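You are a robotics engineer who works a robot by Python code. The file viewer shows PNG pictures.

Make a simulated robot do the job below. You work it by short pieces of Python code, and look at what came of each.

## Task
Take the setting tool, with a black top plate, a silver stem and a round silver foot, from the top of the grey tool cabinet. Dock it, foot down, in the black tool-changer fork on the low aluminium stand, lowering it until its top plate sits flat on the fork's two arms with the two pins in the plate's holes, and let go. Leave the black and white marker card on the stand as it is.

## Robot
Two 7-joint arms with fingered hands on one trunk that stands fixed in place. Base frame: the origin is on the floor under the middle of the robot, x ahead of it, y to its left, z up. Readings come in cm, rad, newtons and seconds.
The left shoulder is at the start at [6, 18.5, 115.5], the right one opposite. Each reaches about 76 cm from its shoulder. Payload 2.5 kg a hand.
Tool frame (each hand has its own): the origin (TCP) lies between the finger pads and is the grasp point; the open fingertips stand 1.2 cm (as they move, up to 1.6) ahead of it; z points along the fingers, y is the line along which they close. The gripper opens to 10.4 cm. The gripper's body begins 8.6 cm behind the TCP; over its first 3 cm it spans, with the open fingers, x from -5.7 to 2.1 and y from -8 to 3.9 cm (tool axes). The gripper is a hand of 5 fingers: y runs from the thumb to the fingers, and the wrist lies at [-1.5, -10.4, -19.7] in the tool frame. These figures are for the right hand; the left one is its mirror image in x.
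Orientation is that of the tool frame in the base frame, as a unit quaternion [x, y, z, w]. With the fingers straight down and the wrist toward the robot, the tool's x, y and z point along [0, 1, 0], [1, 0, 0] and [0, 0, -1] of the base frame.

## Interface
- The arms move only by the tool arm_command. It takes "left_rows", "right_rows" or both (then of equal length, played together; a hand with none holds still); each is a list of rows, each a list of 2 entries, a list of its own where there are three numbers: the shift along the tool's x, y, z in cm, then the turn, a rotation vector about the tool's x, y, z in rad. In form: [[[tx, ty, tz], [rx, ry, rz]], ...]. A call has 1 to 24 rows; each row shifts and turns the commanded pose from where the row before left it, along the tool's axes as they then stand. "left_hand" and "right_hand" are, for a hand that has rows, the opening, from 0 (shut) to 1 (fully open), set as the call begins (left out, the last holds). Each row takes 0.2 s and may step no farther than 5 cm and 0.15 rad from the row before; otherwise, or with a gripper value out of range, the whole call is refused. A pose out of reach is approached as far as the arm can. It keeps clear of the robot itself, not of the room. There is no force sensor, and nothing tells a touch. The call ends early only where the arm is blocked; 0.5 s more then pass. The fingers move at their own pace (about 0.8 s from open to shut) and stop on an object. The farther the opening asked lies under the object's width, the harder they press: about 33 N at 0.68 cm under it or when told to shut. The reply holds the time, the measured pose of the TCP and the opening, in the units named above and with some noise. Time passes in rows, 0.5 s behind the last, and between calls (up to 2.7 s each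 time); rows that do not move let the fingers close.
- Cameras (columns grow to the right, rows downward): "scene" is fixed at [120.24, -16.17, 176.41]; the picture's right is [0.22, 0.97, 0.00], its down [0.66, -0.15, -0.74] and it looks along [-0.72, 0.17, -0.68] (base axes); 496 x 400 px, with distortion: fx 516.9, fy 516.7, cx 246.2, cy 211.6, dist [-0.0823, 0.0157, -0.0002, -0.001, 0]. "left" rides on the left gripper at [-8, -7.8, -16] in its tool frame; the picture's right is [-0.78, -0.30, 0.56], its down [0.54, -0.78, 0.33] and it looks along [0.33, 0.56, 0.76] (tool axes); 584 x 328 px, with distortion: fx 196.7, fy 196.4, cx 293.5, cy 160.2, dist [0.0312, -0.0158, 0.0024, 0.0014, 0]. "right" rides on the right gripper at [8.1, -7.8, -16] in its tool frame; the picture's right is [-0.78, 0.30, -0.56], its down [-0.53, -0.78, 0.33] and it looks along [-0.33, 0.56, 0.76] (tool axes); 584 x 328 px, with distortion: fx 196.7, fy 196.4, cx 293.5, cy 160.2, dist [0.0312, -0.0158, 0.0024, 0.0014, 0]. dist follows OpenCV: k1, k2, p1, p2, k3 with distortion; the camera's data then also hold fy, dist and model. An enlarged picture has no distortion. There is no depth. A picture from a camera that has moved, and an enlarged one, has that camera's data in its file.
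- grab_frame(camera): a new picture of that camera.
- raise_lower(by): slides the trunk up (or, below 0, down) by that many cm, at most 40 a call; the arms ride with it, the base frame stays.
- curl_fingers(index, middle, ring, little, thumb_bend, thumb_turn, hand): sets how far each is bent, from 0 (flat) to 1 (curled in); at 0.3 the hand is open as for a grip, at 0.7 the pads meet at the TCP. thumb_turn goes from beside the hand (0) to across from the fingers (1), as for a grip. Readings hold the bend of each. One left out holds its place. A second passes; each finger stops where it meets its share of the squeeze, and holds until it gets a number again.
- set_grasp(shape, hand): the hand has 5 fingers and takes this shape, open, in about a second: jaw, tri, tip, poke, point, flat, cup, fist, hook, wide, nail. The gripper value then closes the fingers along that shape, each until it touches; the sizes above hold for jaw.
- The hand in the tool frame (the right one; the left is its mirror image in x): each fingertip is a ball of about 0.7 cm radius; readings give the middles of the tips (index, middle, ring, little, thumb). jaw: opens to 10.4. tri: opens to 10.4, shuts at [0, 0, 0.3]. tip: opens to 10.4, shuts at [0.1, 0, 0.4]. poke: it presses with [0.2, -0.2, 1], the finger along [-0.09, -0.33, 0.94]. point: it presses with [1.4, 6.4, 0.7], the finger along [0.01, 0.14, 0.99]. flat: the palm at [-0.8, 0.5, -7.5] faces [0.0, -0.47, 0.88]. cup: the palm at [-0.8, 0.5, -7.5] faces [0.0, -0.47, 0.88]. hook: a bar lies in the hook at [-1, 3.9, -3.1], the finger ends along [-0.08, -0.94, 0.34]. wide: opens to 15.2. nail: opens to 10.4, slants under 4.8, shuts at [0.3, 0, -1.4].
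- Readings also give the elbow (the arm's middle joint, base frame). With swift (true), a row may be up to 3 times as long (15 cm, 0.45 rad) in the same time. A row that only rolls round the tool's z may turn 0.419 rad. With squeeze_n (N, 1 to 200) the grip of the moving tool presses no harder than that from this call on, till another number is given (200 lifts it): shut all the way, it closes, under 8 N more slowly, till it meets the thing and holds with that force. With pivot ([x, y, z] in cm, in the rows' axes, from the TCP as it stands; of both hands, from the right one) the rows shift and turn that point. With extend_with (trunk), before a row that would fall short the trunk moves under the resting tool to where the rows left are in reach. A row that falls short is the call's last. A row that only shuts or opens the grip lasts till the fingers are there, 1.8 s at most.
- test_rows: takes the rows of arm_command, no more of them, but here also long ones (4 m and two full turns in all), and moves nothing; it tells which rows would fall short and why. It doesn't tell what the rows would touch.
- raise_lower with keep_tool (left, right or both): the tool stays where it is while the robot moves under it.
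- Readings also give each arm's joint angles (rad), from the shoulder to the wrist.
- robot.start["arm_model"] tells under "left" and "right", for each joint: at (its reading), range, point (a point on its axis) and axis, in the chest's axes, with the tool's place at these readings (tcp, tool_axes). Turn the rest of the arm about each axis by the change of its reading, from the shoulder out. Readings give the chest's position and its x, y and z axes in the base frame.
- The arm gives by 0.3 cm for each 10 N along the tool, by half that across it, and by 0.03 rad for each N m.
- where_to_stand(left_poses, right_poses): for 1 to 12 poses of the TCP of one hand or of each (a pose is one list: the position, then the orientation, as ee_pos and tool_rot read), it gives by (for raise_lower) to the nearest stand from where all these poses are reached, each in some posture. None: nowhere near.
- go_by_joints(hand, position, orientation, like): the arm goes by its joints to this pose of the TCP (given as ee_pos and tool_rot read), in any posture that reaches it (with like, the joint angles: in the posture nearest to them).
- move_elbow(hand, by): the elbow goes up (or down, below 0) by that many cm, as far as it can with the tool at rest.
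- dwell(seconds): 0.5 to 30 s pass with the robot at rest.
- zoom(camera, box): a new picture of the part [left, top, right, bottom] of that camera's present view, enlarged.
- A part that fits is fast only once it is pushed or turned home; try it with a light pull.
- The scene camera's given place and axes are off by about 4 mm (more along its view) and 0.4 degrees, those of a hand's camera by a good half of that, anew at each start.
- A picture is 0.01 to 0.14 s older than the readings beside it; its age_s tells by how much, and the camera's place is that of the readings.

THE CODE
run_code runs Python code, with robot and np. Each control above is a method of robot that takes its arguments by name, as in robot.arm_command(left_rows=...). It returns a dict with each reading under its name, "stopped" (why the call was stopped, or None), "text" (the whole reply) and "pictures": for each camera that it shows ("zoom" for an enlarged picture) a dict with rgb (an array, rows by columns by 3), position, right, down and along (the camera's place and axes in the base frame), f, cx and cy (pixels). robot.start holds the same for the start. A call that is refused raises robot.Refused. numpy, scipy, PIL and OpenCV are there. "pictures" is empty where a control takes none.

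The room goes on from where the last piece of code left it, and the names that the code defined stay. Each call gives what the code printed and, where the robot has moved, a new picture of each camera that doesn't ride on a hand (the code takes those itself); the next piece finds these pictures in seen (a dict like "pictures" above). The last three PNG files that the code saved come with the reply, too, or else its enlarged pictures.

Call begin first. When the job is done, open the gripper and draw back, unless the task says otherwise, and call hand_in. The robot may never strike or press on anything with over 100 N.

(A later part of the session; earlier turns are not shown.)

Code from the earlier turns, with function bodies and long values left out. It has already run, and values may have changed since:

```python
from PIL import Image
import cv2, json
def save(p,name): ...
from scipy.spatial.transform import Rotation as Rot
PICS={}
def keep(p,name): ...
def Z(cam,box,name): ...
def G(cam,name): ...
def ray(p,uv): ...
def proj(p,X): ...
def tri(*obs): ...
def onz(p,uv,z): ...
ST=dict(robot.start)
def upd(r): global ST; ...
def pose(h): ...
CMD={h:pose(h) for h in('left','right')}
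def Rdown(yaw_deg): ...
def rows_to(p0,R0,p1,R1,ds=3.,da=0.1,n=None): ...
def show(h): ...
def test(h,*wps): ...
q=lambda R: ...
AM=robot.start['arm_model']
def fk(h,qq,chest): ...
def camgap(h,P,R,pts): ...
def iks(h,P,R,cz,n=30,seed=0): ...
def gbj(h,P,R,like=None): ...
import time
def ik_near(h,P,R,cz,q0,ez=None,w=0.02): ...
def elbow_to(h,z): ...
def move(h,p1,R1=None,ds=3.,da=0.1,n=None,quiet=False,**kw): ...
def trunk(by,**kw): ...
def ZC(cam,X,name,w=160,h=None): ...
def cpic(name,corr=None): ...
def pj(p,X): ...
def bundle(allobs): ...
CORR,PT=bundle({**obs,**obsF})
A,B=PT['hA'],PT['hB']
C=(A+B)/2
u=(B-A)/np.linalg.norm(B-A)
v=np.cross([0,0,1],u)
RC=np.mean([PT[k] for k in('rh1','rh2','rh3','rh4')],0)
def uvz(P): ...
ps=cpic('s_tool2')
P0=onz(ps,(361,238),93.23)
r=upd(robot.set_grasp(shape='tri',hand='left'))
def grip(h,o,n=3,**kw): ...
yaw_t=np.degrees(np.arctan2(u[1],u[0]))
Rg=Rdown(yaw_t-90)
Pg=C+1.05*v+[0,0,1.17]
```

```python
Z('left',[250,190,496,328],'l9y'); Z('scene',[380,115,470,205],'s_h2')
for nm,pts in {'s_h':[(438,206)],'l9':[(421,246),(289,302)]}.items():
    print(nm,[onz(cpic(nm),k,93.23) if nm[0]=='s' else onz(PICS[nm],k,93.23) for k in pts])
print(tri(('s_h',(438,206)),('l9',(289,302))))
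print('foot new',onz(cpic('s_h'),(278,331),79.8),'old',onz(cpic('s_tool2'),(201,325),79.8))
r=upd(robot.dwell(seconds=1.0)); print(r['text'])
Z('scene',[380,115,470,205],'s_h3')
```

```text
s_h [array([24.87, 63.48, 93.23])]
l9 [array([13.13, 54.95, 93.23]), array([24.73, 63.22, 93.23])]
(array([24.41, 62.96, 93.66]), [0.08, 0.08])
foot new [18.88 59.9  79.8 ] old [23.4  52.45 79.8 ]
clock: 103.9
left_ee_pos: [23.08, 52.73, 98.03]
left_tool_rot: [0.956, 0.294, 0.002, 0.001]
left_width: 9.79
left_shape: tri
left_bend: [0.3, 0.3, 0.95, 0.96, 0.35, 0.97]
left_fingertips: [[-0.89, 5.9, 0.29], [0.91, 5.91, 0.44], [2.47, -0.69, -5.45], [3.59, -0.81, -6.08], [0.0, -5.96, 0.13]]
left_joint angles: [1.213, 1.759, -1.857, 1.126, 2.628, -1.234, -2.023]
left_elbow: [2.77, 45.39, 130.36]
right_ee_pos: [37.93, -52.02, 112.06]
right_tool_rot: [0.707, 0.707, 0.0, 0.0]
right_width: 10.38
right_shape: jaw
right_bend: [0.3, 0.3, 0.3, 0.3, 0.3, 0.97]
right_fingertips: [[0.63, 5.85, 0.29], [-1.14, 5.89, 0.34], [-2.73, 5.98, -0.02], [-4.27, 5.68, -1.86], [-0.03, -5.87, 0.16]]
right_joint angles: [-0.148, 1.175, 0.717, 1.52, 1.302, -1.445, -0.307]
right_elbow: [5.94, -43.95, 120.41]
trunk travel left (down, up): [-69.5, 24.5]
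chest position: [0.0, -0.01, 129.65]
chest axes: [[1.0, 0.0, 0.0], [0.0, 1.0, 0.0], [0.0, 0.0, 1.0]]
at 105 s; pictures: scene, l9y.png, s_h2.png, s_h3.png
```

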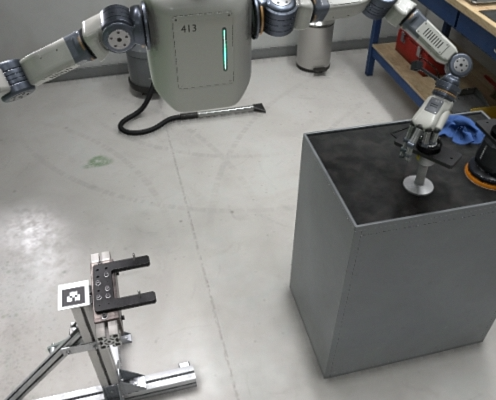

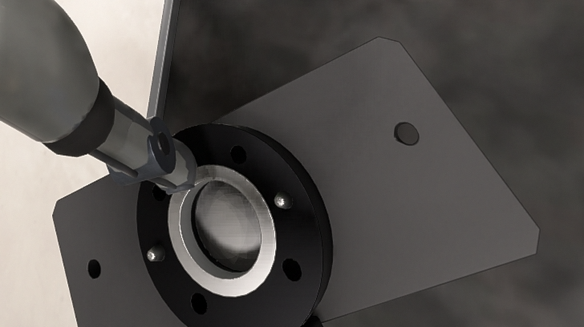

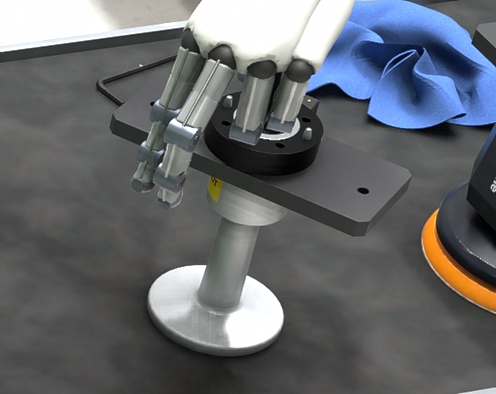

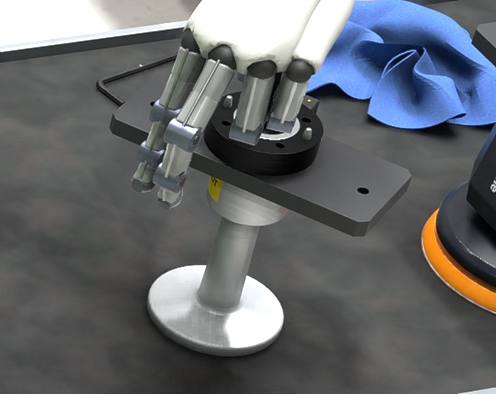

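```python
move('left',Pg+[0,0,10],Rg,ds=2)
move('left',[16,60,107],Rdown(-20))
G('left','l10')
Cn=np.array([18.9,59.3,93.23])
ZC('left',Cn,'l10z',170); Z('scene',[385,115,468,198],'s_t4')
```

```text
left pos [ 23.04  52.92 104.44] y [ 0.56 -0.83  0.  ] z [ 0.  0. -1.] w 9.79 q [1.218, 1.869, -1.611, 1.22, 2.464, -1.37, -1.838] elb [0.32, 44.87, 131.58] chest [0.0, -0.01, 129.65] t 108.0
left pos [ 15.98  60.11 106.82] y [ 0.94 -0.34 -0.  ] z [-0. -0. -1.] w 9.79 q [1.332, 2.098, -1.689, 1.147, 2.487, -1.236, -1.531] elb [-5.74, 42.61, 132.71] chest [-0.03, 0.01, 129.92] t 110.3
at 113 s; pictures: scene, l10.png, l10z.png, s_t4.png
```

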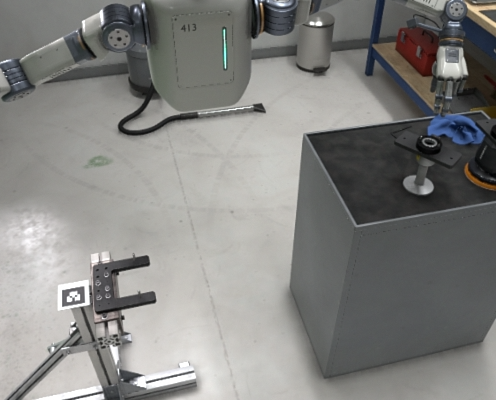

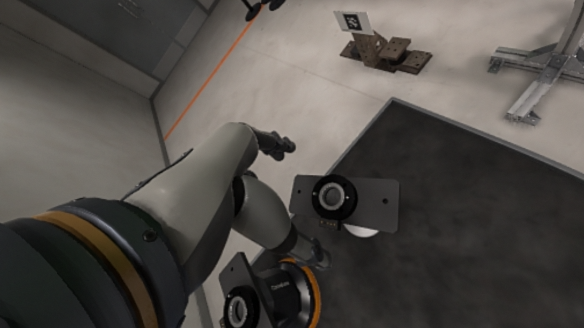

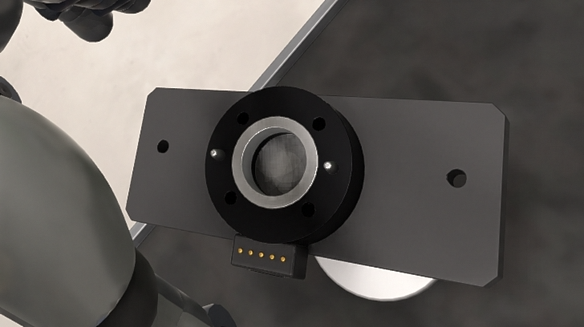

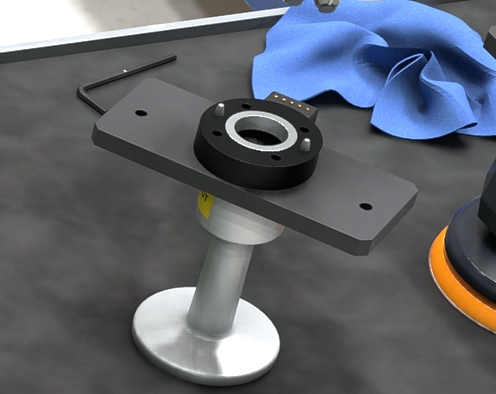

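```python
def ctri(*o): return tri(*[(cpic(n),uv) for n,uv in o])
A2=ctri(('l10z',(456.5,178)),('s_t4',(141,113)),('l9y',(406,133.5)));B2=ctri(('l10z',(163,146.5)),('s_t4',(366,206)),('l9y',(94.5,268.5)))
print(A2,B2)
A,B=A2[0],B2[0];C=(A+B)/2;u=(B-A)/np.linalg.norm(B-A);u[2]=0;v=np.cross([0,0,1],u);yaw_t=np.degrees(np.arctan2(u[1],u[0]));print(C,yaw_t)
print('sander plate corner if z=93',onz(PICS['l10'],(241,252),93),onz(PICS['l10'],(220,275),93), 'tri',tri(('l10',(241,252)),('l1',(246,280))))
def Rgrasp(yaw,tilt): return Rdown(yaw)*Rot.from_rotvec([np.radians(tilt),0,0])
for tilt in (0,-8):
    R=Rgrasp(yaw_t-90,tilt); print('tilt',tilt,'y',R.apply([0,1,0]))
    for cz in (115,120,125,130):
        for dz in (1.0,6):
            o=iks('left',C+1.05*v+[0,0,dz],R,cz,n=8)
            print(cz,dz,[(round(k[0],2),k[1],k[2],round(k[3],1)) for k in o[:1]])
```

```text
(array([13.21, 55.21, 93.21]), [0.08, 0.01, 0.08]) (array([24.8 , 63.53, 93.19]), [0.08, 0.02, 0.1])
[19.   59.37 93.2 ] 35.68345981219136
sander plate corner if z=93 [26.44 80.51 93.  ] [26.79 87.33 93.  ] tri (array([27.05, 81.27, 92.15]), [0.03, 0.03])
tilt 0 y [ 0.58 -0.81  0.  ]
115 1.0 [(np.float64(0.33), array([ 0.04,  1.82, -1.07,  0.63, -0.04,  1.68,  0.88]), array([  6.75,  45.11, 119.9 ]), np.float64(6.9))]
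115 6 [(np.float64(0.23), array([-0.1 ,  1.93, -1.08,  0.61,  0.13,  1.78,  0.88]), array([  7.7 ,  44.42, 122.61]), np.float64(6.5))]
120 1.0 [(np.float64(0.23), array([-0.87,  1.39,  0.85,  0.57,  2.1 , -1.78, -2.05]), array([  4.35,  45.34, 116.86]), np.float64(5.6))]
120 6 [(np.float64(0.33), array([ 0.04,  1.82, -1.07,  0.63, -0.04,  1.68,  0.88]), array([  6.75,  45.11, 124.9 ]), np.float64(6.9))]
125 1.0 [(np.float64(0.18), array([-0.09,  1.28,  0.51,  0.38, -1.53,  1.83,  0.98]), array([  7.1 ,  44.64, 118.05]), np.float64(6.5))]
125 6 [(np.float64(0.23), array([-0.87,  1.39,  0.85,  0.57,  2.1 , -1.78, -2.05]), array([  4.35,  45.34, 121.86]), np.float64(5.6))]
130 1.0 []
130 6 [(np.float64(0.18), array([-0.09,  1.28,  0.51,  0.38, -1.53,  1.83,  0.98]), array([  7.1 ,  44.64, 123.05]), np.float64(6.5))]
tilt -8 y [ 0.58 -0.8   0.14]
115 1.0 []
115 6 []
120 1.0 []
120 6 []
125 1.0 []
125 6 []
130 1.0 []
130 6 []
at 113 s; pictures: none, as the robot has not moved
```

```python
for tilt in (8,):
    R=Rgrasp(yaw_t-90,tilt); print('tilt',tilt,'y',R.apply([0,1,0]))
    for cz in (118,124,130):
        for dz in (0.5,6):
            o=iks('left',C+1.05*v+[0,0,dz],R,cz,n=10)
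            print(cz,dz); [print('   ',round(k[0],2),k[1],k[2],round(k[3],1)) for k in o[:3]]
for tilt in (0,8):
    R=Rgrasp(yaw_t-90,tilt)
    print(tilt,robot.where_to_stand(left_poses=[(C+1.05*v+[0,0,dz]).tolist()+q(R) for dz in (0.5,6)])['text'])
    test('left',(C+1.05*v+[0,0,8],R),(C+1.05*v+[0,0,0.5],R))
for cz in (98,102,106):
    o=iks('left',np.array([19.7,-23.5,63.4]),Rgrasp(-88.4,8),cz,n=10); print(cz); [print('   ',round(k[0],2),k[1],k[2],round(k[3],1)) for k in o[:3]]
print(robot.where_to_stand(left_poses=[[19.7,-23.5,z]+q(Rgrasp(-88.4,8)) for z in (63,68)])['text'])
```

```text
tilt 8 y [ 0.58 -0.8  -0.14]
118 0.5
    0.07 [-0.47  1.21  1.08  0.87 -1.7   1.94  1.31] [  3.29  44.41 110.64] 3.5
    0.04 [-1.11  1.3   1.22  0.87  1.9  -1.72 -1.86] [  1.54  45.03 115.  ] 4.5
    0.03 [ 2.74  1.18  2.06  0.87 -2.83 -1.43 -2.43] [ 10.3   44.11 125.65] 8.7
118 6
    0.47 [ 0.38  1.93 -1.1   0.88 -0.39  1.54  1.07] [  3.9   44.39 125.63] 6.5
    0.38 [ 0.81  1.87 -1.18  0.88  2.42 -1.62 -1.94] [  2.06  44.86 122.74] 5.3
    0.35 [ 0.99  1.85 -1.23  0.88  2.31 -1.66 -1.9 ] [  1.7   44.98 121.61] 4.9
124 0.5
    0.32 [-0.84  1.3   0.81  0.79  1.94 -1.6  -1.96] [  2.51  44.87 118.99] 5.9
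    0.29 [ 1.74  1.1   2.17  0.79 -1.98 -1.58 -2.71] [ 16.9   43.27 124.75] 9.4
    0.28 [2.67 1.36 2.28 0.79 0.14 1.34 0.75] [  9.1   45.2  127.19] 8.9
124 6
    0.61 [-0.05  1.88 -1.1   0.87 -0.03  1.4   0.86] [  7.2   44.73 130.6 ] 8.2
    0.28 [-0.87  2.05 -1.13  0.87 -2.34 -1.54 -2.62] [ 14.92  43.25 130.36] 9.2
    0.23 [-0.88  1.28  1.13  0.87  1.77 -1.78 -1.85] [  1.84  44.86 119.45] 4.2
130 0.5
    0.43 [-0.31  1.22  0.41  0.58  1.77 -1.58 -2.09] [  5.14  44.11 121.26] 7.0
    0.08 [ 0.28  0.96  1.25  0.58 -2.78  1.91  0.87] [ 10.47  41.7  116.79] 6.9
130 6
    0.38 [-0.72  1.27  0.78  0.78  1.86 -1.63 -1.96] [  2.68  44.7  124.04] 5.8
    0.23 [ 2.57  1.92 -2.34  0.78 -1.45  1.69  1.2 ] [  2.93  44.38 122.66] 5.4
    0.06 [-1.09  1.93 -0.82  0.78 -2.42 -1.43 -2.6 ] [ 13.83  44.29 132.55] 9.4
0 by: None
left hand would fall short: row 2 (row 2: joint 1, 3 at its end (1 is at the shoulder); short by 5.7 cm and 0.0 rad; the last pose is in reach with the trunk moved by -5.0 cm; with extend_with the robot looks for a place from which the rows are in reach)
left fingertips at the last pose, as now bent (base frame): [[21.2, 55.0, 93.4], [22.6, 56.0, 93.3], [20.1, 62.3, 99.2], [20.9, 63.0, 99.8], [14.9, 65.2, 93.6]]
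8 by: -10.0
every row is in reach
left fingertips at the last pose, as now bent (base frame): [[21.1, 55.1, 92.6], [22.5, 56.1, 92.5], [20.5, 61.7, 99.3], [21.4, 62.4, 99.9], [15.0, 65.1, 94.5]]
98
    0.09 [ 1.23 -0.31 -1.85  1.6  -2.16  0.96 -2.61] [29.45  8.35 89.07] 10.5
    0.06 [ 0.36 -0.34 -1.23  1.59  0.35 -1.52 -0.17] [15.34  7.79 74.96] 10.5
    0.0 [ 1.46 -0.4  -2.01  1.59  1.11 -0.75  0.7 ] [29.97  6.4  94.57] 10.5
102
    0.15 [ 0.57 -0.25 -1.46  1.51  0.54 -1.28  0.03] [20.01  9.9  80.49] 10.5
    0.01 [ 1.31 -0.39 -2.06  1.51  1.01 -0.74  0.65] [29.21  6.59 94.77] 10.5
    0.01 [ 0.38 -0.29 -1.3   1.51 -2.76  1.37  2.99] [15.86  9.05 78.63] 10.5
106
    0.11 [ 0.28 -0.29 -1.25  1.39  0.3  -1.26 -0.26] [13.47  8.97 81.79] 10.5
    0.06 [ 0.31 -0.28 -1.29  1.39 -2.81  1.24  2.92] [14.32  9.23 81.97] 10.5
    0.03 [ 1.13 -0.37 -2.08  1.39  0.92 -0.74  0.56] [27.81  7.07 94.75] 10.5
by: -30.0
at 119 s; pictures: scene
```

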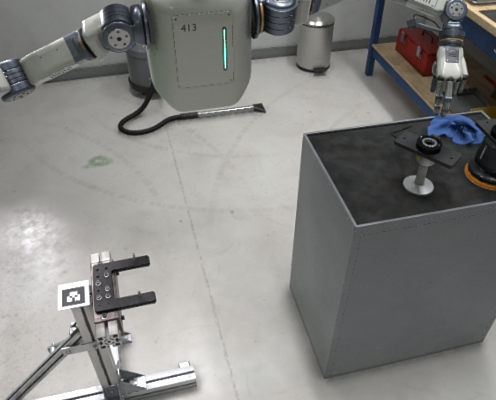

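```python
grip('left',0.79)
P,R=pose('left')
ZC('left',P+R.apply([0,-4.9,-1]),'lth',100)
p=cpic('lth')
im=PICS['lth']['rgb'].copy()
for y in (-6,-5,-4,-3):
    for z in (1,0,-1,-2,-3,-4):
        c=pj(p,P+R.apply([0,y,z])); cv2.circle(im,(int(c[0]),int(c[1])),2,(255,0,0),-1); cv2.putText(im,f'{y},{z}',(int(c[0])+3,int(c[1])),0,0.3,(255,255,0))
Image.fromarray(im).save('lth_a.png')
grip('left',1.0,n=6)
```

```text
left width 8.72 tips [[-0.85, 4.82, 0.64], [0.95, 4.78, 0.36], [2.59, -0.79, -5.6], [3.72, -0.81, -6.23], [0.0, -4.9, 0.24]] bend [0.36, 0.39, 0.95, 0.96, 0.38, 0.99]
left width 10.2 tips [[-0.92, 5.74, 0.3], [0.91, 5.84, 0.36], [2.59, -0.79, -5.6], [3.72, -0.81, -6.23], [-0.05, -6.05, 0.14]] bend [0.31, 0.3, 0.95, 0.96, 0.33, 0.97]
at 125 s; pictures: scene, lth.png, lth_a.png
```

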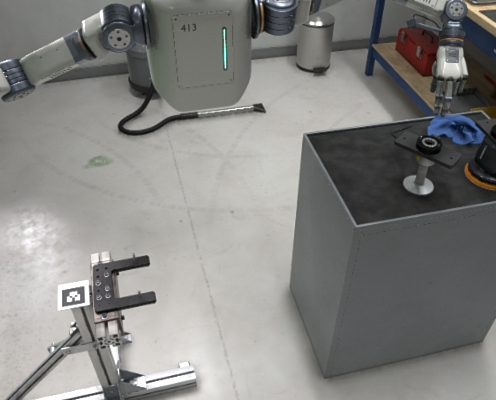

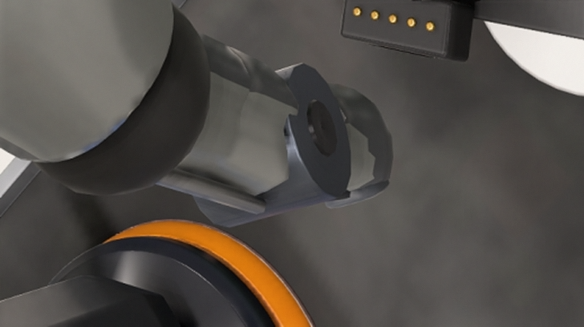

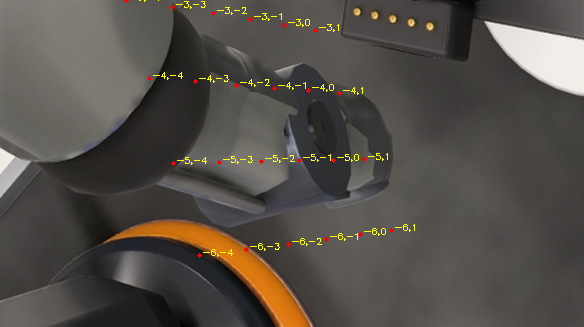

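```python
trunk(-6,keep_tool='left')
Rg=Rgrasp(yaw_t-90,7); Pg=C+1.0*v; Pg[2]=93.62
test('left',(Pg+[0,0,10],Rg),(Pg+[0,0,5],Rg),(Pg,Rg))
move('left',Pg+[0,0,10],Rg)
move('left',Pg+[0,0,5],Rg,ds=1.5)
G('left','l11'); ZC('left',C+[0,0,1],'l11z',220); Z('scene',[385,115,468,198],'s_t5')
print(pj(cpic('l11z'),A),pj(cpic('l11z'),B))
```

```text
left pos [ 16.13  60.07 107.04] y [ 0.94 -0.34 -0.  ] z [-0.  0. -1.] w 10.2 q [1.232, 2.136, -1.454, 1.15, 2.443, -1.363, -1.428] elb [-5.9, 42.42, 128.38] chest [0.1, 0.0, 124.0] t 126.3
right pos [ 37.92 -52.05 106.04] y [1. 0. 0.] z [ 0.  0. -1.] w 10.38 q [-0.147, 1.169, 0.716, 1.522, 1.297, -1.447, -0.309] elb [6.06, -43.65, 114.66] chest [0.1, 0.0, 124.0] t 126.3
every row is in reach
left fingertips at the last pose, as now bent (base frame): [[21.1, 55.1, 92.6], [22.6, 56.1, 92.5], [20.5, 61.7, 99.3], [21.5, 62.5, 99.9], [15.0, 65.1, 94.3]]
left pos [ 18.49  60.25 103.65] y [ 0.58 -0.81 -0.12] z [-0.07  0.1  -0.99] w 10.2 q [1.18, 1.813, -1.375, 0.846, 2.257, -1.672, -1.904] elb [1.81, 44.98, 126.23] chest [0.09, -0.01, 124.0] t 128.1
left pos [18.54 60.45 98.55] y [ 0.58 -0.8  -0.12] z [-0.07  0.1  -0.99] w 10.2 q [1.189, 1.768, -1.613, 0.815, 2.403, -1.538, -2.011] elb [2.93, 45.58, 125.37] chest [0.1, 0.0, 124.0] t 129.3
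[444.46  79.48] [187.95 231.98]
at 129 s; pictures: scene, l11.png, l11z.png, s_t5.png
```

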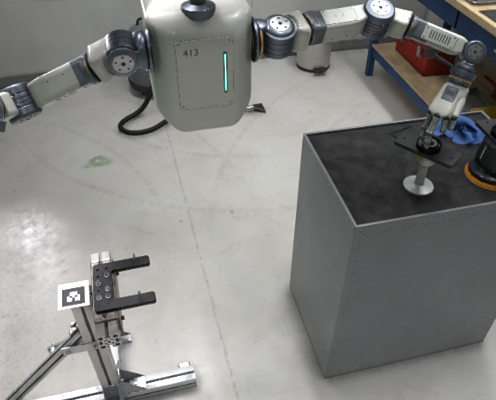

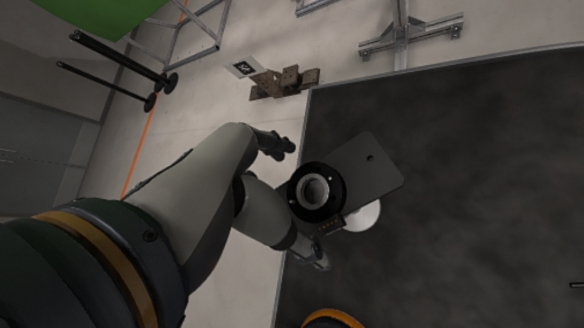

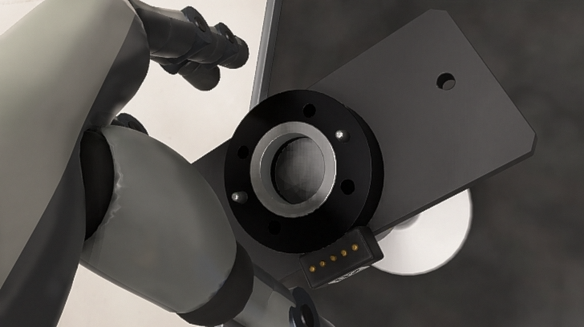

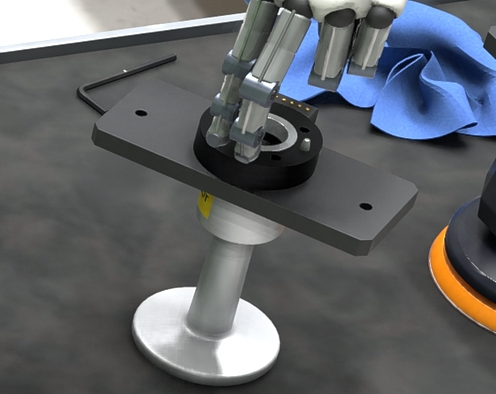

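```python
def meas(h,n=3):
    Ps=[];Qs=[]
    for i in range(n):
        r=upd(robot.dwell(seconds=0.5)); Ps.append(r[h+'_ee_pos']); Qs.append(r[h+'_tool_rot'])
    return np.mean(Ps,0),Rot.from_quat(Qs).mean()
def trim(h,P,R,n=2):
    p,r=meas(h,n); CMD[h]=(p,r); print('err',p-P,np.degrees((R.inv()*r).as_rotvec()))
    move(h,P,R,ds=1,da=0.03)
trim('left',Pg+[0,0,5],Rg)
move('left',Pg+[0,0,2.5],Rg,ds=0.8)
Z('scene',[385,115,468,198],'s_t6')
move('left',Pg,Rg,ds=0.6)
G('left','l12'); ZC('left',C+[0,0,1],'l12z',240); Z('scene',[385,115,468,198],'s_t7')
print(pj(cpic('l12z'),A),Pg)
```

```text
err [ 0.11  0.27 -0.04] [ 0.   -0.05 -0.28]
left pos [18.33 60.03 98.77] y [ 0.58 -0.81 -0.12] z [-0.07  0.1  -0.99] w 10.2 q [1.189, 1.785, -1.611, 0.846, 2.398, -1.529, -2.009] elb [2.68, 45.34, 125.29] chest [0.09, -0.01, 124.0] t 130.8
left pos [18.34 60.05 96.17] y [ 0.58 -0.81 -0.12] z [-0.07  0.1  -0.99] w 10.2 q [1.185, 1.749, -1.726, 0.82, 2.485, -1.468, -2.066] elb [3.34, 45.47, 124.45] chest [0.1, 0.0, 124.0] t 132.1
left pos [18.31 59.97 93.74] y [ 0.58 -0.81 -0.12] z [-0.07  0.1  -0.99] w 10.2 q [1.169, 1.696, -1.852, 0.773, 2.604, -1.414, -2.142] elb [4.31, 45.53, 124.01] chest [0.1, 0.0, 124.0] t 133.4
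[456.85  67.28] [18.42 60.18 93.62]
at 133 s; pictures: scene, l12.png, l12z.png, s_t7.png
```

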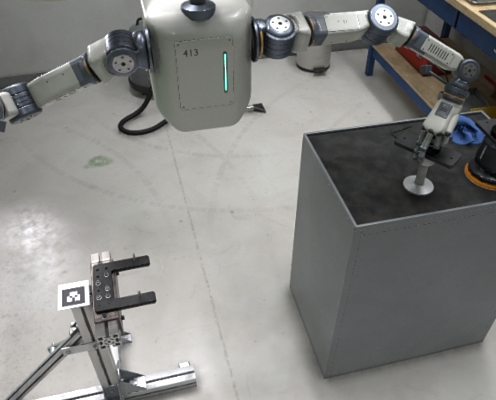

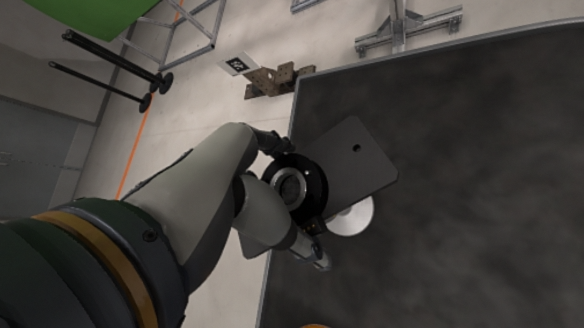

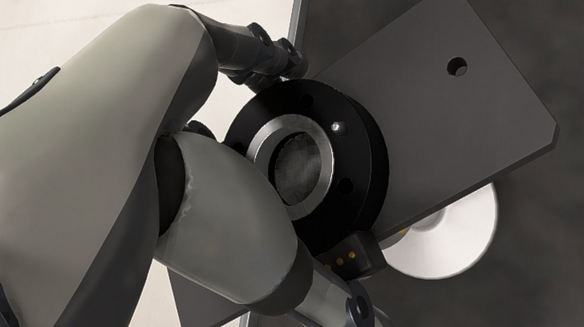

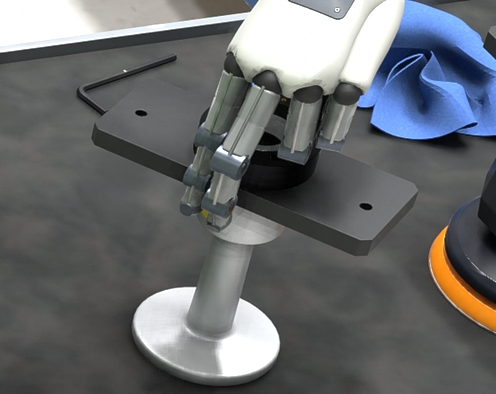

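```python
p0,R0=CMD['left']
move('left',p0+[0.06,0.13,-0.1],ds=0.5); CMD['left']=(p0,R0)
grip('left',0.85,n=4)
Z('scene',[385,115,468,198],'s_t8')
grip('left',0.0,n=8)
show('left')
ZC('left',C+[0,0,1],'l13z',240); Z('scene',[385,115,468,198],'s_t9')
```

```text
left pos [18.32 60.07 93.53] y [ 0.58 -0.81 -0.12] z [-0.07  0.1  -0.99] w 10.2 q [1.168, 1.688, -1.861, 0.757, 2.615, -1.417, -2.149] elb [4.46, 45.35, 123.84] chest [0.1, 0.0, 124.0] t 133.9
left width 8.7 tips [[-0.87, 5.1, 0.38], [0.87, 5.12, 0.43], [2.5, -0.65, -5.45], [3.6, -0.91, -6.18], [0.02, -5.16, 0.35]] bend [0.36, 0.36, 0.95, 0.96, 0.37, 0.98]
left width 7.38 tips [[-0.97, 4.7, 0.39], [0.94, 4.73, 0.33], [2.46, -0.53, -6.46], [3.64, -0.58, -7.12], [0.06, -4.53, 0.26]] bend [0.39, 0.39, 1.0, 1.0, 0.47, 0.99]
left pos [18.41 60.04 93.59] y [ 0.58 -0.81 -0.12] z [-0.07  0.09 -0.99] w 7.38 q [1.168, 1.682, -1.864, 0.747, 2.621, -1.424, -2.154] elb [4.69, 45.43, 123.56] chest [0.09, 0.02, 124.0] t 137.6
at 138 s; pictures: scene, s_t8.png, l13z.png, s_t9.png
```

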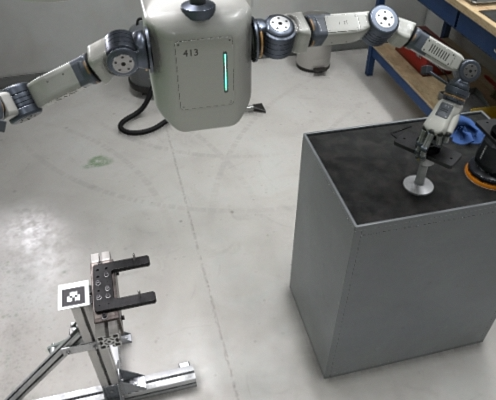

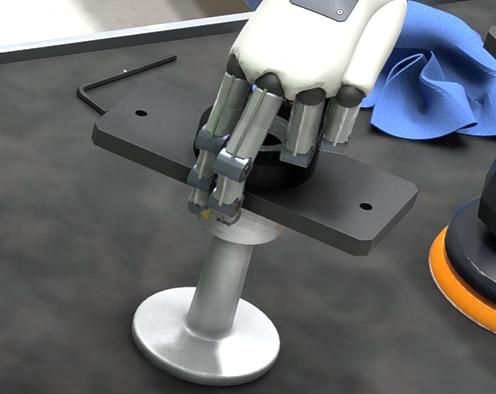

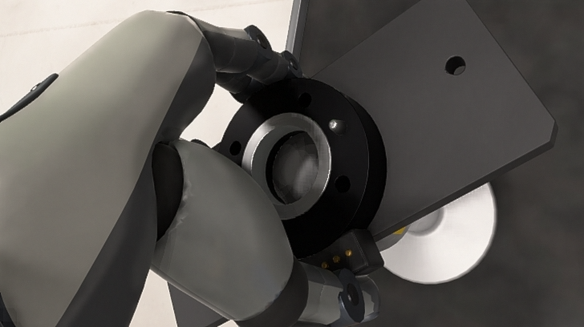

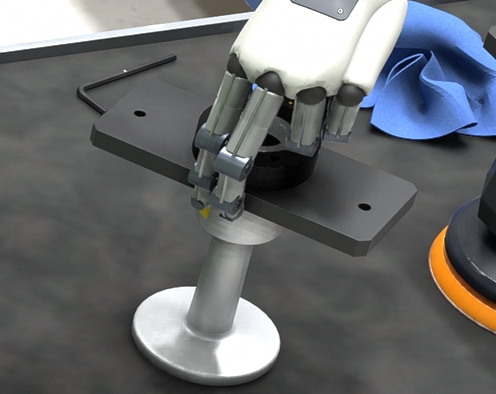

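```python
HB=[216,108,456,243]
Z('left',[216,108,456,243],'lh0')
move('left',Pg+[0,0,1.5],Rg,ds=0.4)
r=upd(robot.dwell(seconds=1.5)); print(r['left_fingertips'],r['left_width']); show('left')
Z('left',HB,'lh1'); Z('scene',[385,115,468,198],'s_t10')
```

```text
left pos [18.35 60.24 95.05] y [ 0.58 -0.81 -0.12] z [-0.07  0.1  -0.99] w 7.36 q [1.18, 1.721, -1.782, 0.789, 2.536, -1.449, -2.103] elb [3.88, 45.72, 124.36] chest [-0.05, 0.05, 124.04] t 138.8
[[-0.85, 4.83, 0.41], [0.94, 4.73, 0.33], [2.57, -0.4, -6.63], [3.64, -0.58, -7.12], [-0.12, -4.46, 0.29]] 7.36
left pos [18.37 60.26 95.01] y [ 0.57 -0.81 -0.12] z [-0.07  0.1  -0.99] w 7.36 q [1.178, 1.721, -1.784, 0.787, 2.538, -1.449, -2.103] elb [3.88, 45.72, 124.36] chest [-0.04, 0.06, 124.04] t 140.3
at 140 s; pictures: scene, lh0.png, lh1.png, s_t10.png
```

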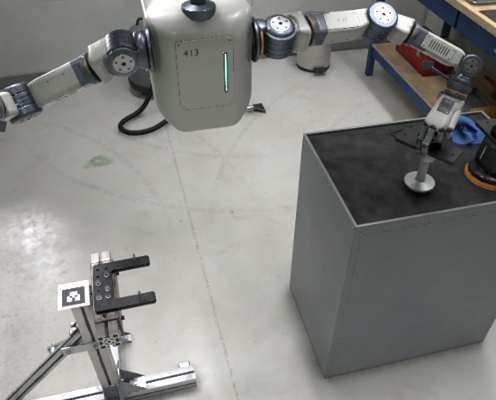

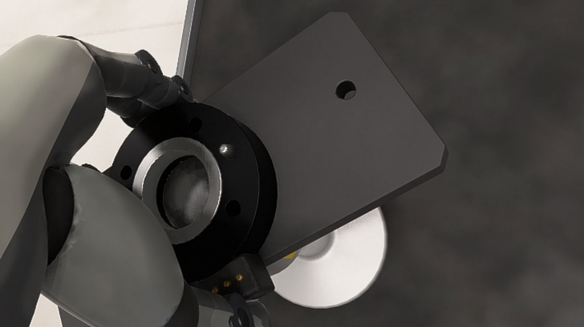

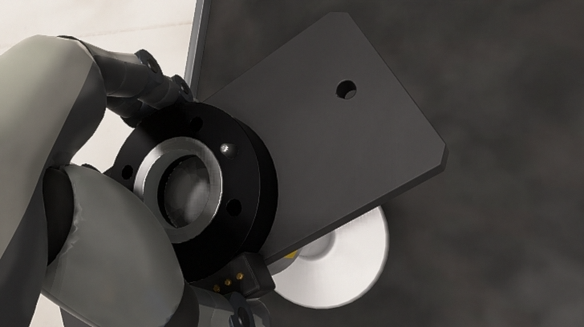

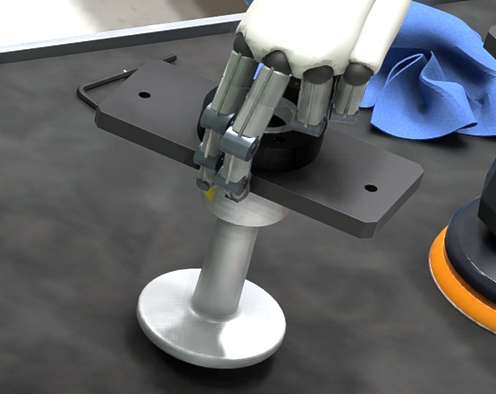

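```python
move('left',Pg+[0,0,6],Rg,ds=0.8)
for P,yaw in [([23.3,52.3,100],-50),([29,45,100],-25),([38,32,98],-10),([42,22,96],-15)]:
    move('left',P,Rgrasp(yaw,7),ds=1.5,da=0.05)
print(ST['left_fingertips'],ST['left_width'])
Z('left',HB,'lh2')
```

```text
left pos [18.41 60.07 99.44] y [ 0.57 -0.81 -0.12] z [-0.07  0.1  -0.99] w 7.36 q [1.189, 1.791, -1.564, 0.85, 2.367, -1.557, -1.984] elb [2.45, 45.43, 125.34] chest [-0.04, 0.06, 124.04] t 142.7
left pos [23.27 52.3  99.9 ] y [ 0.63 -0.76 -0.12] z [-0.08  0.1  -0.99] w 7.38 q [1.169, 1.939, -1.487, 1.408, 2.306, -1.272, -1.583] elb [-1.12, 44.51, 127.37] chest [-0.03, 0.03, 124.04] t 144.5
left pos [28.92 44.85 99.91] y [ 0.9  -0.42 -0.12] z [-0.11  0.05 -0.99] w 7.38 q [1.035, 1.995, -1.372, 1.843, 2.098, -0.822, -0.801] elb [-1.66, 43.81, 128.82] chest [-0.02, 0.04, 124.04] t 146.8
left pos [37.76 31.9  97.76] y [ 0.98 -0.18 -0.12] z [-0.12  0.02 -0.99] w 7.43 q [0.853, 1.614, -1.082, 2.108, 1.269, -0.866, 0.422] elb [7.13, 45.59, 124.0] chest [-0.02, 0.02, 124.04] t 149.9
left pos [41.71 21.81 95.95] y [ 0.96 -0.26 -0.12] z [-0.12  0.03 -0.99] w 7.43 q [0.892, 1.208, -1.068, 2.087, 1.009, -1.121, 0.63] elb [15.44, 43.17, 117.74] chest [-0.01, 0.01, 124.04] t 152.0
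[[-0.83, 4.73, 0.37], [0.91, 4.79, 0.41], [2.57, -0.4, -6.63], [3.64, -0.58, -7.12], [0.1, -4.57, 0.34]] 7.43
at 152 s; pictures: scene, lh2.png
```

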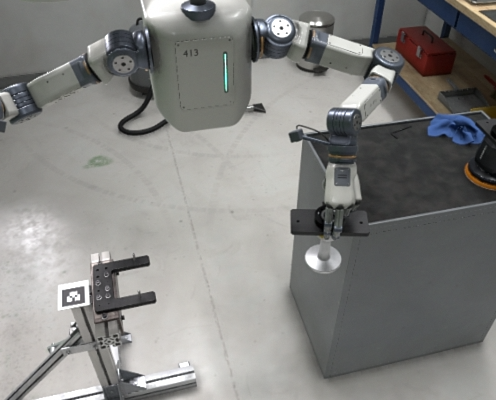

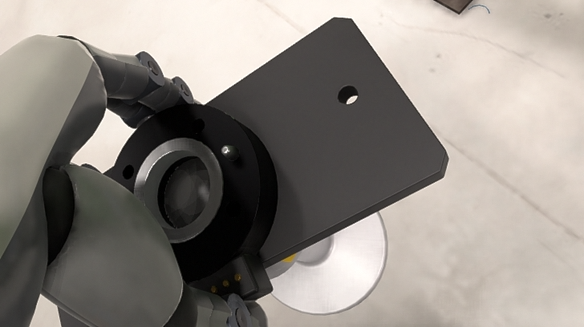

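```python
def holeA(name,guess,rad=22):
    g=cv2.cvtColor(PICS[name]['rgb'],cv2.COLOR_RGB2GRAY).astype(float)
    x0,y0=int(guess[0])-rad,int(guess[1])-rad; sub=g[y0:y0+2*rad,x0:x0+2*rad]
    bg=np.median(np.r_[sub[0],sub[-1],sub[:,0],sub[:,-1]]); m=(np.abs(sub-bg)>0.3*bg).astype(np.uint8)
    m=cv2.morphologyEx(m,cv2.MORPH_CLOSE,np.ones((5,5),np.uint8))
    cs,_=cv2.findContours(m,cv2.RETR_EXTERNAL,cv2.CHAIN_APPROX_NONE); c=max(cs,key=cv2.contourArea); e=cv2.fitEllipse(cv2.convexHull(c))
    return np.array(e[0])+[x0,y0],np.array(e[1])
Z('left',HB,'lh3')
upd(robot.dwell(seconds=2)); Z('left',HB,'lh4')
for n in('lh0','lh1','lh2','lh3','lh4'): print(n,holeA(n,(347,92)))
print(ST['left_fingertips'],ST['left_width'],ST['left_bend'],ST['clock'])
p=seen['scene'];c=proj(p,pose('left')[0]+[0,0,-5]);Z('scene',[c[0]-50,c[1]-45,c[0]+50,c[1]+45],'s_t11')
```

```text
lh0 (array([345.32,  89.77]), array([18.81, 20.49]))
lh1 (array([345.59,  89.09]), array([18.72, 20.57]))
lh2 (array([347.59,  94.9 ]), array([17.99, 20.79]))
lh3 (array([347.63,  95.05]), array([18.5 , 20.73]))
lh4 (array([344.79,  88.02]), array([17.73, 20.74]))
[[-0.84, 4.67, 0.37], [0.87, 4.79, 0.41], [2.57, -0.4, -6.63], [3.64, -0.58, -7.12], [-0.15, -4.51, 0.38]] 7.43 [0.39, 0.39, 1.0, 1.0, 0.47, 0.98] 154.0
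at 154 s; pictures: scene, lh3.png, lh4.png, s_t11.png
```

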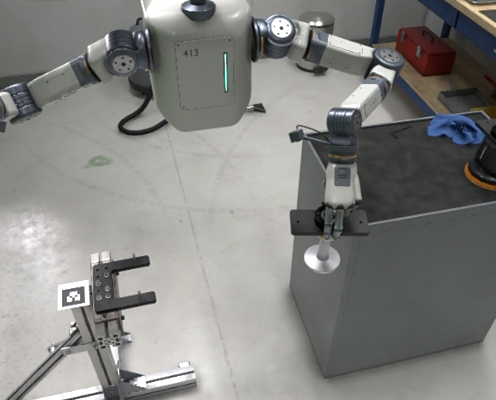

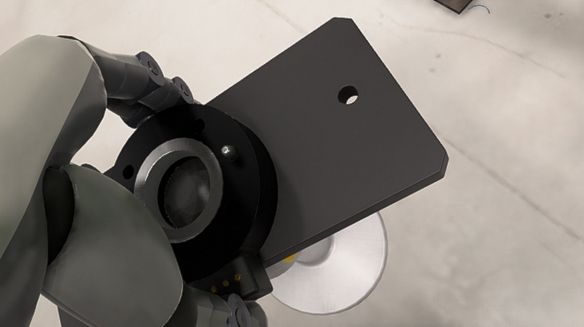

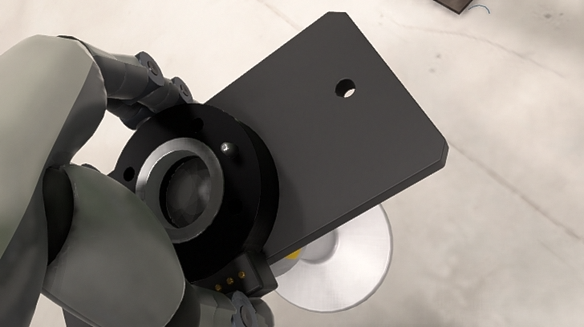

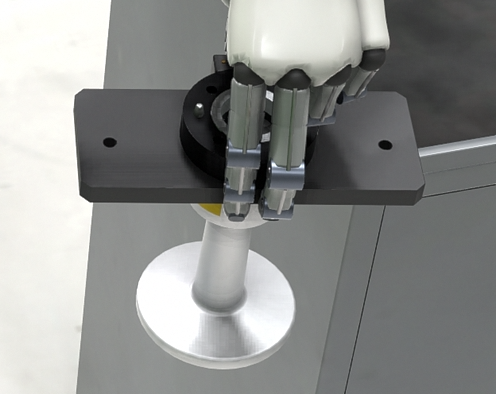

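```python
for P,yaw in [([44,12,95],-30),([42,2,95],-55),([35,-6,95],-75),([27,-11,95],-88.4)]:
    move('left',P,Rgrasp(yaw,7),ds=1.5,da=0.05)
for i in range(6):
    upd(robot.dwell(seconds=0.5)); Z('left',HB,'lh5'); print(ST['clock'],holeA('lh5',(347,92))[0],ST['left_fingertips'][4])
```

```text
left pos [43.66 11.89 94.87] y [ 0.86 -0.5  -0.12] z [-0.1   0.06 -0.99] w 7.44 q [0.977, 0.873, -1.152, 1.974, 0.958, -1.199, 0.513] elb [22.19, 37.93, 113.92] chest [0.08, 0.16, 123.97] t 155.8
left pos [41.67  1.88 94.85] y [ 0.57 -0.81 -0.12] z [-0.07  0.1  -0.99] w 7.44 q [1.051, 0.609, -1.237, 1.874, 1.068, -1.194, 0.215] elb [26.49, 32.87, 113.03] chest [0.06, -0.02, 123.99] t 157.9
left pos [34.5  -6.05 95.01] y [ 0.25 -0.96 -0.12] z [-0.03  0.12 -0.99] w 7.43 q [1.059, 0.396, -1.325, 1.927, 1.077, -1.237, 0.119] elb [28.68, 27.24, 111.78] chest [0.04, -0.01, 124.0] t 159.9
left pos [ 26.53 -11.1   94.91] y [ 0.02 -0.99 -0.13] z [-0.    0.13 -0.99] w 7.43 q [1.051, 0.218, -1.428, 2.009, 1.037, -1.279, 0.15] elb [29.2, 22.5, 111.07] chest [0.05, 0.06, 123.96] t 161.9
162.4 [346.17  92.62] [-0.05, -4.52, 0.24]
162.9 [345.45  92.89] [-0.05, -4.52, 0.24]
163.4 [346.1   92.98] [-0.05, -4.52, 0.24]
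163.9 [345.9   93.07] [-0.05, -4.52, 0.24]
164.4 [345.93  93.03] [-0.05, -4.52, 0.24]
164.9 [345.98  92.93] [-0.05, -4.52, 0.24]
at 165 s; pictures: scene, lh5.png
```

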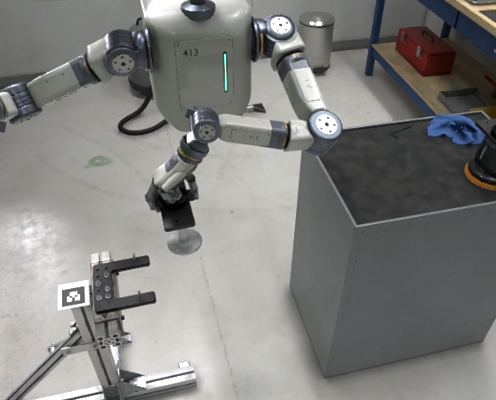

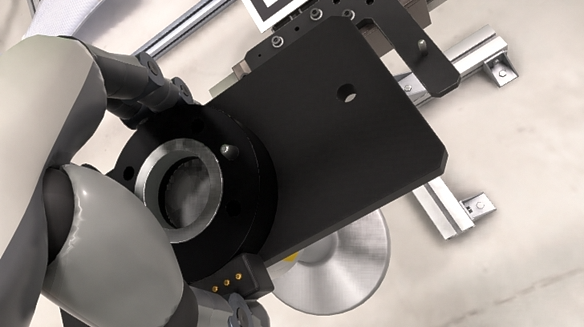

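```python
trunk(-11); trunk(-11)
cz=ST['chest position'][2]
Mc=np.column_stack([[-0.78,0.30,-0.56],[-0.53,-0.78,0.33],[-0.33,0.56,0.76]]);U_,_,Vt_=np.linalg.svd(Mc);Mc=U_@Vt_
handpts=np.array([[x,y,z] for x in(-5.8,2.4) for y in(-6.8,7.4) for z in(1.1,-6,-12.9)]+[[8.1,-7.8,-16],[-1.5,-10.4,-19.7]])
def boxdist(P,lo,hi): return np.linalg.norm(np.maximum(0,np.maximum(np.array(lo)-P,P-np.array(hi))),axis=-1).min()
rng=np.random.default_rng(1); T=np.array([19.7,-24.6,64]); cands=[]
q0=np.array(ST['right_joint angles']); t0=time.time()
while time.time()-t0<40:
    cp=np.array([rng.uniform(15,40),rng.uniform(-62,-48),rng.uniform(72,80)])
    px=np.array([rng.uniform(120,230),rng.uniform(70,240)])
    dc=np.array([(px[0]-293.5)/196.7,(px[1]-160)/196.7,1]);dc/=np.linalg.norm(dc); dt=Mc@dc
    dw=(T-cp)/np.linalg.norm(T-cp)
    R=Rot.from_rotvec(dw*rng.uniform(-np.pi,np.pi))*Rot.align_vectors([dw],[dt])[0]
    P=cp-R.apply([8.1,-7.8,-16]); hp=P+R.apply(handpts)
    cl=min(boxdist(hp,[0,-50,0],[36,-18,64]),boxdist(hp,[8,-34,60],[32,0,95]))
    if cl<7: continue
    s=ik_near('right',P,R,cz,q0,w=0.05)
    rg=np.array(AM['right']['range']); mg=np.min(np.minimum(s[0]-rg[:,0],rg[:,1]-s[0]))
    if s[1]<0.05 and mg>0.25 and s[3]>8 and s[2][2]>75: cands.append((np.linalg.norm(s[0]-q0),cp,px,P,R,s,cl))
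cands.sort(key=lambda t:t[0]); print(len(cands))
for c in cands[:10]: print(round(c[0],2),'cam',c[1],'px',c[2],'P',c[3],'z',c[4].apply([0,0,1]),'q',c[5][0],'elb',c[5][2],round(c[6],1))
```

```text
left pos [ 26.61 -11.11  83.87] y [ 0.02 -0.99 -0.13] z [-0.01  0.13 -0.99] w 7.43 q [1.056, 0.22, -1.429, 2.007, 1.04, -1.274, 0.152] elb [29.68, 22.78, 100.21] chest [-0.02, 0.01, 113.12] t 166.9
right pos [ 38.05 -52.09  95.22] y [1. 0. 0.] z [ 0.  0. -1.] w 10.38 q [-0.147, 1.171, 0.714, 1.518, 1.299, -1.443, -0.309] elb [6.59, -43.66, 103.81] chest [-0.02, 0.01, 113.12] t 166.9
left pos [ 26.7  -11.06  72.89] y [ 0.02 -0.99 -0.13] z [-0.    0.13 -0.99] w 7.43 q [1.051, 0.22, -1.435, 2.005, 1.033, -1.271, 0.15] elb [29.36, 22.47, 89.27] chest [0.05, 0.11, 102.28] t 168.8
right pos [ 38.01 -51.97  84.15] y [1. 0. 0.] z [ 0.  0. -1.] w 10.38 q [-0.143, 1.164, 0.712, 1.52, 1.293, -1.442, -0.312] elb [6.43, -43.88, 92.35] chest [0.05, 0.11, 102.28] t 168.8
0
at 169 s; pictures: scene
```

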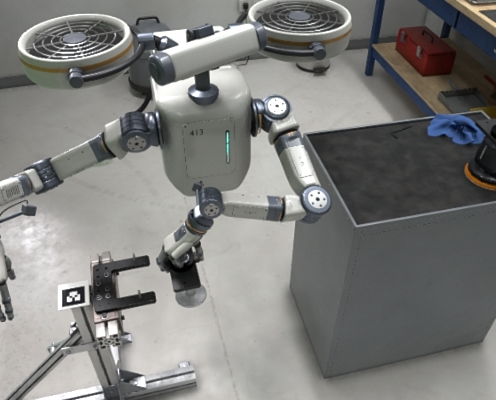

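```python
rg=np.array(AM['right']['range']); ch=np.array([0,0,cz])
def fkb(h,Q,chest):
    m=AM[h];N=len(Q);R=np.tile(np.eye(3),(N,1,1));t=np.zeros((N,3));pts=[]
    for i in range(7):
        p=np.array(m['point'][i]);a=np.array(m['axis'][i]);a=a/np.linalg.norm(a)
        pts.append(R@p+t+chest);Ri=Rot.from_rotvec(np.outer(Q[:,i]-m['at'][i],a)).as_matrix();ti=p-Ri@p
        t=np.einsum('nij,nj->ni',R,ti)+t;R=R@Ri
    return R@np.array(m['tcp'])+t+chest,R@np.array(m['tool_axes']).T,np.stack(pts,1)
def bd(P,lo,hi): return np.linalg.norm(np.maximum(0,np.maximum(np.array(lo)-P,P-np.array(hi))),axis=-1).min(-1)
cands=[]
for it in range(12):
    Q=rng.uniform(rg[:,0]+0.25,rg[:,1]-0.25,(200000,7)); Q[:,1]=rng.uniform(0.2,1.3,len(Q))
    P,Rm,pts=fkb('right',Q,ch); cam=P+Rm@np.array([8.1,-7.8,-16]); d=T-cam; dist=np.linalg.norm(d,axis=1)
    dc=np.einsum('nji,nj->ni',Rm@Mc,d); uu=293.5+196.7*dc[:,0]/dc[:,2]; vv=160+196.7*dc[:,1]/dc[:,2]
    el=np.degrees(np.arcsin(-d[:,2]/dist))
    ok=(dc[:,2]>0)&(uu>70)&(uu<215)&(vv>60)&(vv<260)&(dist<40)&(el>10)&(el<28)
    for i in np.where(ok)[0]:
        hp=np.vstack([P[i]+handpts@Rm[i].T,np.linspace(pts[i,3],pts[i,5],5)])
        cl=min(bd(hp,[0,-50,0],[36,-18,64]),bd(hp,[8,-34,60],[32,0,95]))
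        R=Rot.from_matrix(Rm[i])
        if cl>7 and camgap('right',P[i],R,pts[i])>8: cands.append((np.linalg.norm(Q[i]-q0),cam[i],np.array([uu[i],vv[i]]),P[i],R,Q[i],pts[i,3],cl,el[i],dist[i]))
cands.sort(key=lambda t:t[0]); print(len(cands))
for c in cands[:14]: print(round(c[0],2),'cam',c[1].round(0),'px',c[2].round(0),'P',c[3].round(0),'z',c[4].apply([0,0,1]),'q',c[5],'elb',c[6].round(0),np.round(c[7:],0))
```

```text
1
4.59 cam [ -7. -49.  74.] px [72. 65.] P [-10. -31.  68.] z [0.24 0.96 0.1 ] q [-0.69  1.28 -1.63  1.09 -2.57 -1.51 -0.68] elb [ -0. -44.  95.] [ 7. 16. 38.]
at 169 s; pictures: none, as the robot has not moved
```

```python
cands=[]
for it in range(15):
    Q=rng.uniform(rg[:,0]+0.15,rg[:,1]-0.15,(200000,7)); Q[:,1]=rng.uniform(0.1,1.4,len(Q))
    P,Rm,pts=fkb('right',Q,ch); cam=P+Rm@np.array([8.1,-7.8,-16]); d=T-cam; dist=np.linalg.norm(d,axis=1)
    dc=np.einsum('nji,nj->ni',Rm@Mc,d); uu=293.5+196.7*dc[:,0]/dc[:,2]; vv=160+196.7*dc[:,1]/dc[:,2]
    el=np.degrees(np.arcsin(-d[:,2]/dist))
    free=((uu>60)&(uu<215)&(vv>45)&(vv<285))|((uu>60)&(uu<520)&(vv>40)&(vv<85))
    ok=(dc[:,2]>0)&free&(dist<52)&(el>8)&(el<36)
    for i in np.where(ok)[0]:
        hp=np.vstack([P[i]+handpts@Rm[i].T,np.linspace(pts[i,3],pts[i,5],5)])
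        cl=min(bd(hp,[0,-50,0],[36,-18,64]),bd(hp,[8,-34,60],[32,0,95]))
        R=Rot.from_matrix(Rm[i])
        if cl>6 and camgap('right',P[i],R,pts[i])>7: cands.append((np.linalg.norm(Q[i]-q0),cam[i],np.array([uu[i],vv[i]]),P[i],R,Q[i],pts[i,3],cl,el[i],dist[i]))
cands.sort(key=lambda t:t[0]); print(len(cands))
for c in cands[:20]: print(round(c[0],2),'cam',c[1].round(0),'px',c[2].round(0),'P',c[3].round(0),'z',c[4].apply([0,0,1]),'q',c[5],'elb',c[6].round(0),np.round(c[7:],0))
```

```text
538
1.31 cam [ 28. -61.  89.] px [134. 221.] P [ 17. -54.  75.] z [-0.29  0.81 -0.51] q [-0.81  1.37  0.72  0.87  1.64 -1.79  0.44] elb [  4. -45.  98.] [ 8. 34. 45.]
1.39 cam [ 26. -63.  86.] px [142. 245.] P [ 19. -55.  69.] z [-0.17  0.85 -0.5 ] q [ 0.08  1.24  0.1   0.4   1.54 -1.71  0.02] elb [  9. -44.  94.] [ 6. 29. 44.]
1.56 cam [  2. -67.  86.] px [186. 238.] P [  5. -55.  71.] z [ 0.41  0.85 -0.34] q [-0.8   0.94  1.34  0.42  1.54 -1.83  0.03] elb [ -4. -41.  92.] [ 6. 26. 51.]
1.56 cam [-12. -53.  72.] px [ 68. 198.] P [-10. -37.  59.] z [ 0.5   0.84 -0.2 ] q [-0.95  0.4   1.1   0.63  1.6  -1.71  0.03] elb [-13. -31.  87.] [ 7. 10. 43.]
1.57 cam [ 28. -65.  86.] px [196. 275.] P [ 22. -55.  70.] z [ 0.03  0.87 -0.49] q [-0.17  1.35 -0.03  0.57  1.94 -1.59  0.42] elb [  7. -45.  96.] [ 7. 28. 47.]
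1.61 cam [ 17. -65.  93.] px [211. 235.] P [ 19. -55.  76.] z [ 0.09  0.92 -0.39] q [-0.3   1.29  0.36  0.27  2.14 -1.84 -0.3 ] elb [  6. -45.  95.] [ 8. 35. 49.]
1.62 cam [  3. -61.  88.] px [ 90. 189.] P [  5. -57.  69.] z [ 0.12  0.74 -0.66] q [-0.95  1.01  0.96  0.44  2.06 -1.6  -0.66] elb [ -4. -42.  94.] [ 7. 31. 47.]
1.63 cam [  5. -69.  84.] px [103. 260.] P [ -2. -56.  71.] z [ 0.18  0.87 -0.45] q [-0.94  1.13  0.96  0.31  1.5  -1.79  0.25] elb [ -1. -44.  95.] [ 9. 23. 51.]
1.64 cam [ 20. -70.  88.] px [169. 279.] P [ 12. -59.  75.] z [ 0.08  0.82 -0.57] q [-0.9   1.32  0.9   0.63  1.53 -1.81  0.73] elb [  3. -45.  98.] [12. 28. 51.]
1.65 cam [ 12. -68.  89.] px [193. 233.] P [ 11. -56.  74.] z [ 0.22  0.9  -0.38] q [-0.68  1.25  0.63  0.23  2.04 -1.8  -0.05] elb [  3. -44.  95.] [ 9. 30. 51.]
1.66 cam [-14. -56.  75.] px [ 82. 268.] P [ -9. -46.  59.] z [ 0.63  0.67 -0.4 ] q [-0.95  0.51  1.11  0.43  1.86 -1.52 -0.14] elb [-12. -33.  88.] [ 6. 14. 47.]
1.7 cam [ 14. -62.  87.] px [ 89. 246.] P [ 14. -57.  68.] z [ 0.06  0.76 -0.64] q [-0.93  1.21  0.47  0.59  2.44 -1.37 -0.43] elb [  0. -44.  96.] [ 6. 31. 44.]
1.7 cam [ 10. -63.  86.] px [ 99. 184.] P [  8. -56.  68.] z [-0.06  0.82 -0.57] q [-0.56  1.21  0.33  0.19  2.12 -1.67 -0.59] elb [  3. -44.  94.] [ 7. 29. 45.]
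1.72 cam [ 28. -64.  85.] px [ 98. 253.] P [ 14. -57.  74.] z [-0.32  0.81 -0.49] q [ 0.22  1.39 -0.31  0.52  1.42 -1.85  0.43] elb [  9. -45.  97.] [10. 28. 46.]
1.92 cam [  5. -61.  87.] px [ 80. 247.] P [ 12. -58.  69.] z [ 0.29  0.69 -0.66] q [-0.94  1.07  0.6   0.48  2.62 -1.44 -0.77] elb [ -3. -43.  94.] [ 6. 31. 45.]
1.93 cam [ 10. -70.  84.] px [158. 283.] P [  6. -58.  69.] z [ 0.28  0.83 -0.48] q [-0.7   1.26  0.14  0.19  2.29 -1.63  0.2 ] elb [  2. -44.  95.] [ 9. 23. 51.]
1.93 cam [ 15. -68.  83.] px [136. 246.] P [  7. -56.  71.] z [ 0.05  0.91 -0.41] q [-0.39  1.34 -0.19  0.2   2.1  -1.77  0.24] elb [  5. -45.  95.] [ 7. 23. 48.]
1.99 cam [-16. -56.  83.] px [134. 273.] P [ -7. -52.  66.] z [ 0.74  0.54 -0.41] q [-0.83  0.58  1.98  0.33  1.35 -1.75 -0.42] elb [-11. -35.  88.] [ 8. 21. 51.]
2.1 cam [ 25. -59.  88.] px [ 64. 169.] P [ 19. -57.  70.] z [-0.42  0.61 -0.67] q [ 0.52  1.3  -0.66  0.24  1.86 -1.62 -0.61] elb [ 12. -44.  96.] [ 7. 35. 43.]
2.1 cam [-24. -44.  80.] px [196. 273.] P [ -8. -44.  68.] z [ 0.94  0.32 -0.14] q [-0.98  0.16  1.22  0.6   2.53 -1.66 -0.49] elb [-16. -25.  87.] [ 6. 18. 50.]
at 169 s; pictures: none, as the robot has not moved
```

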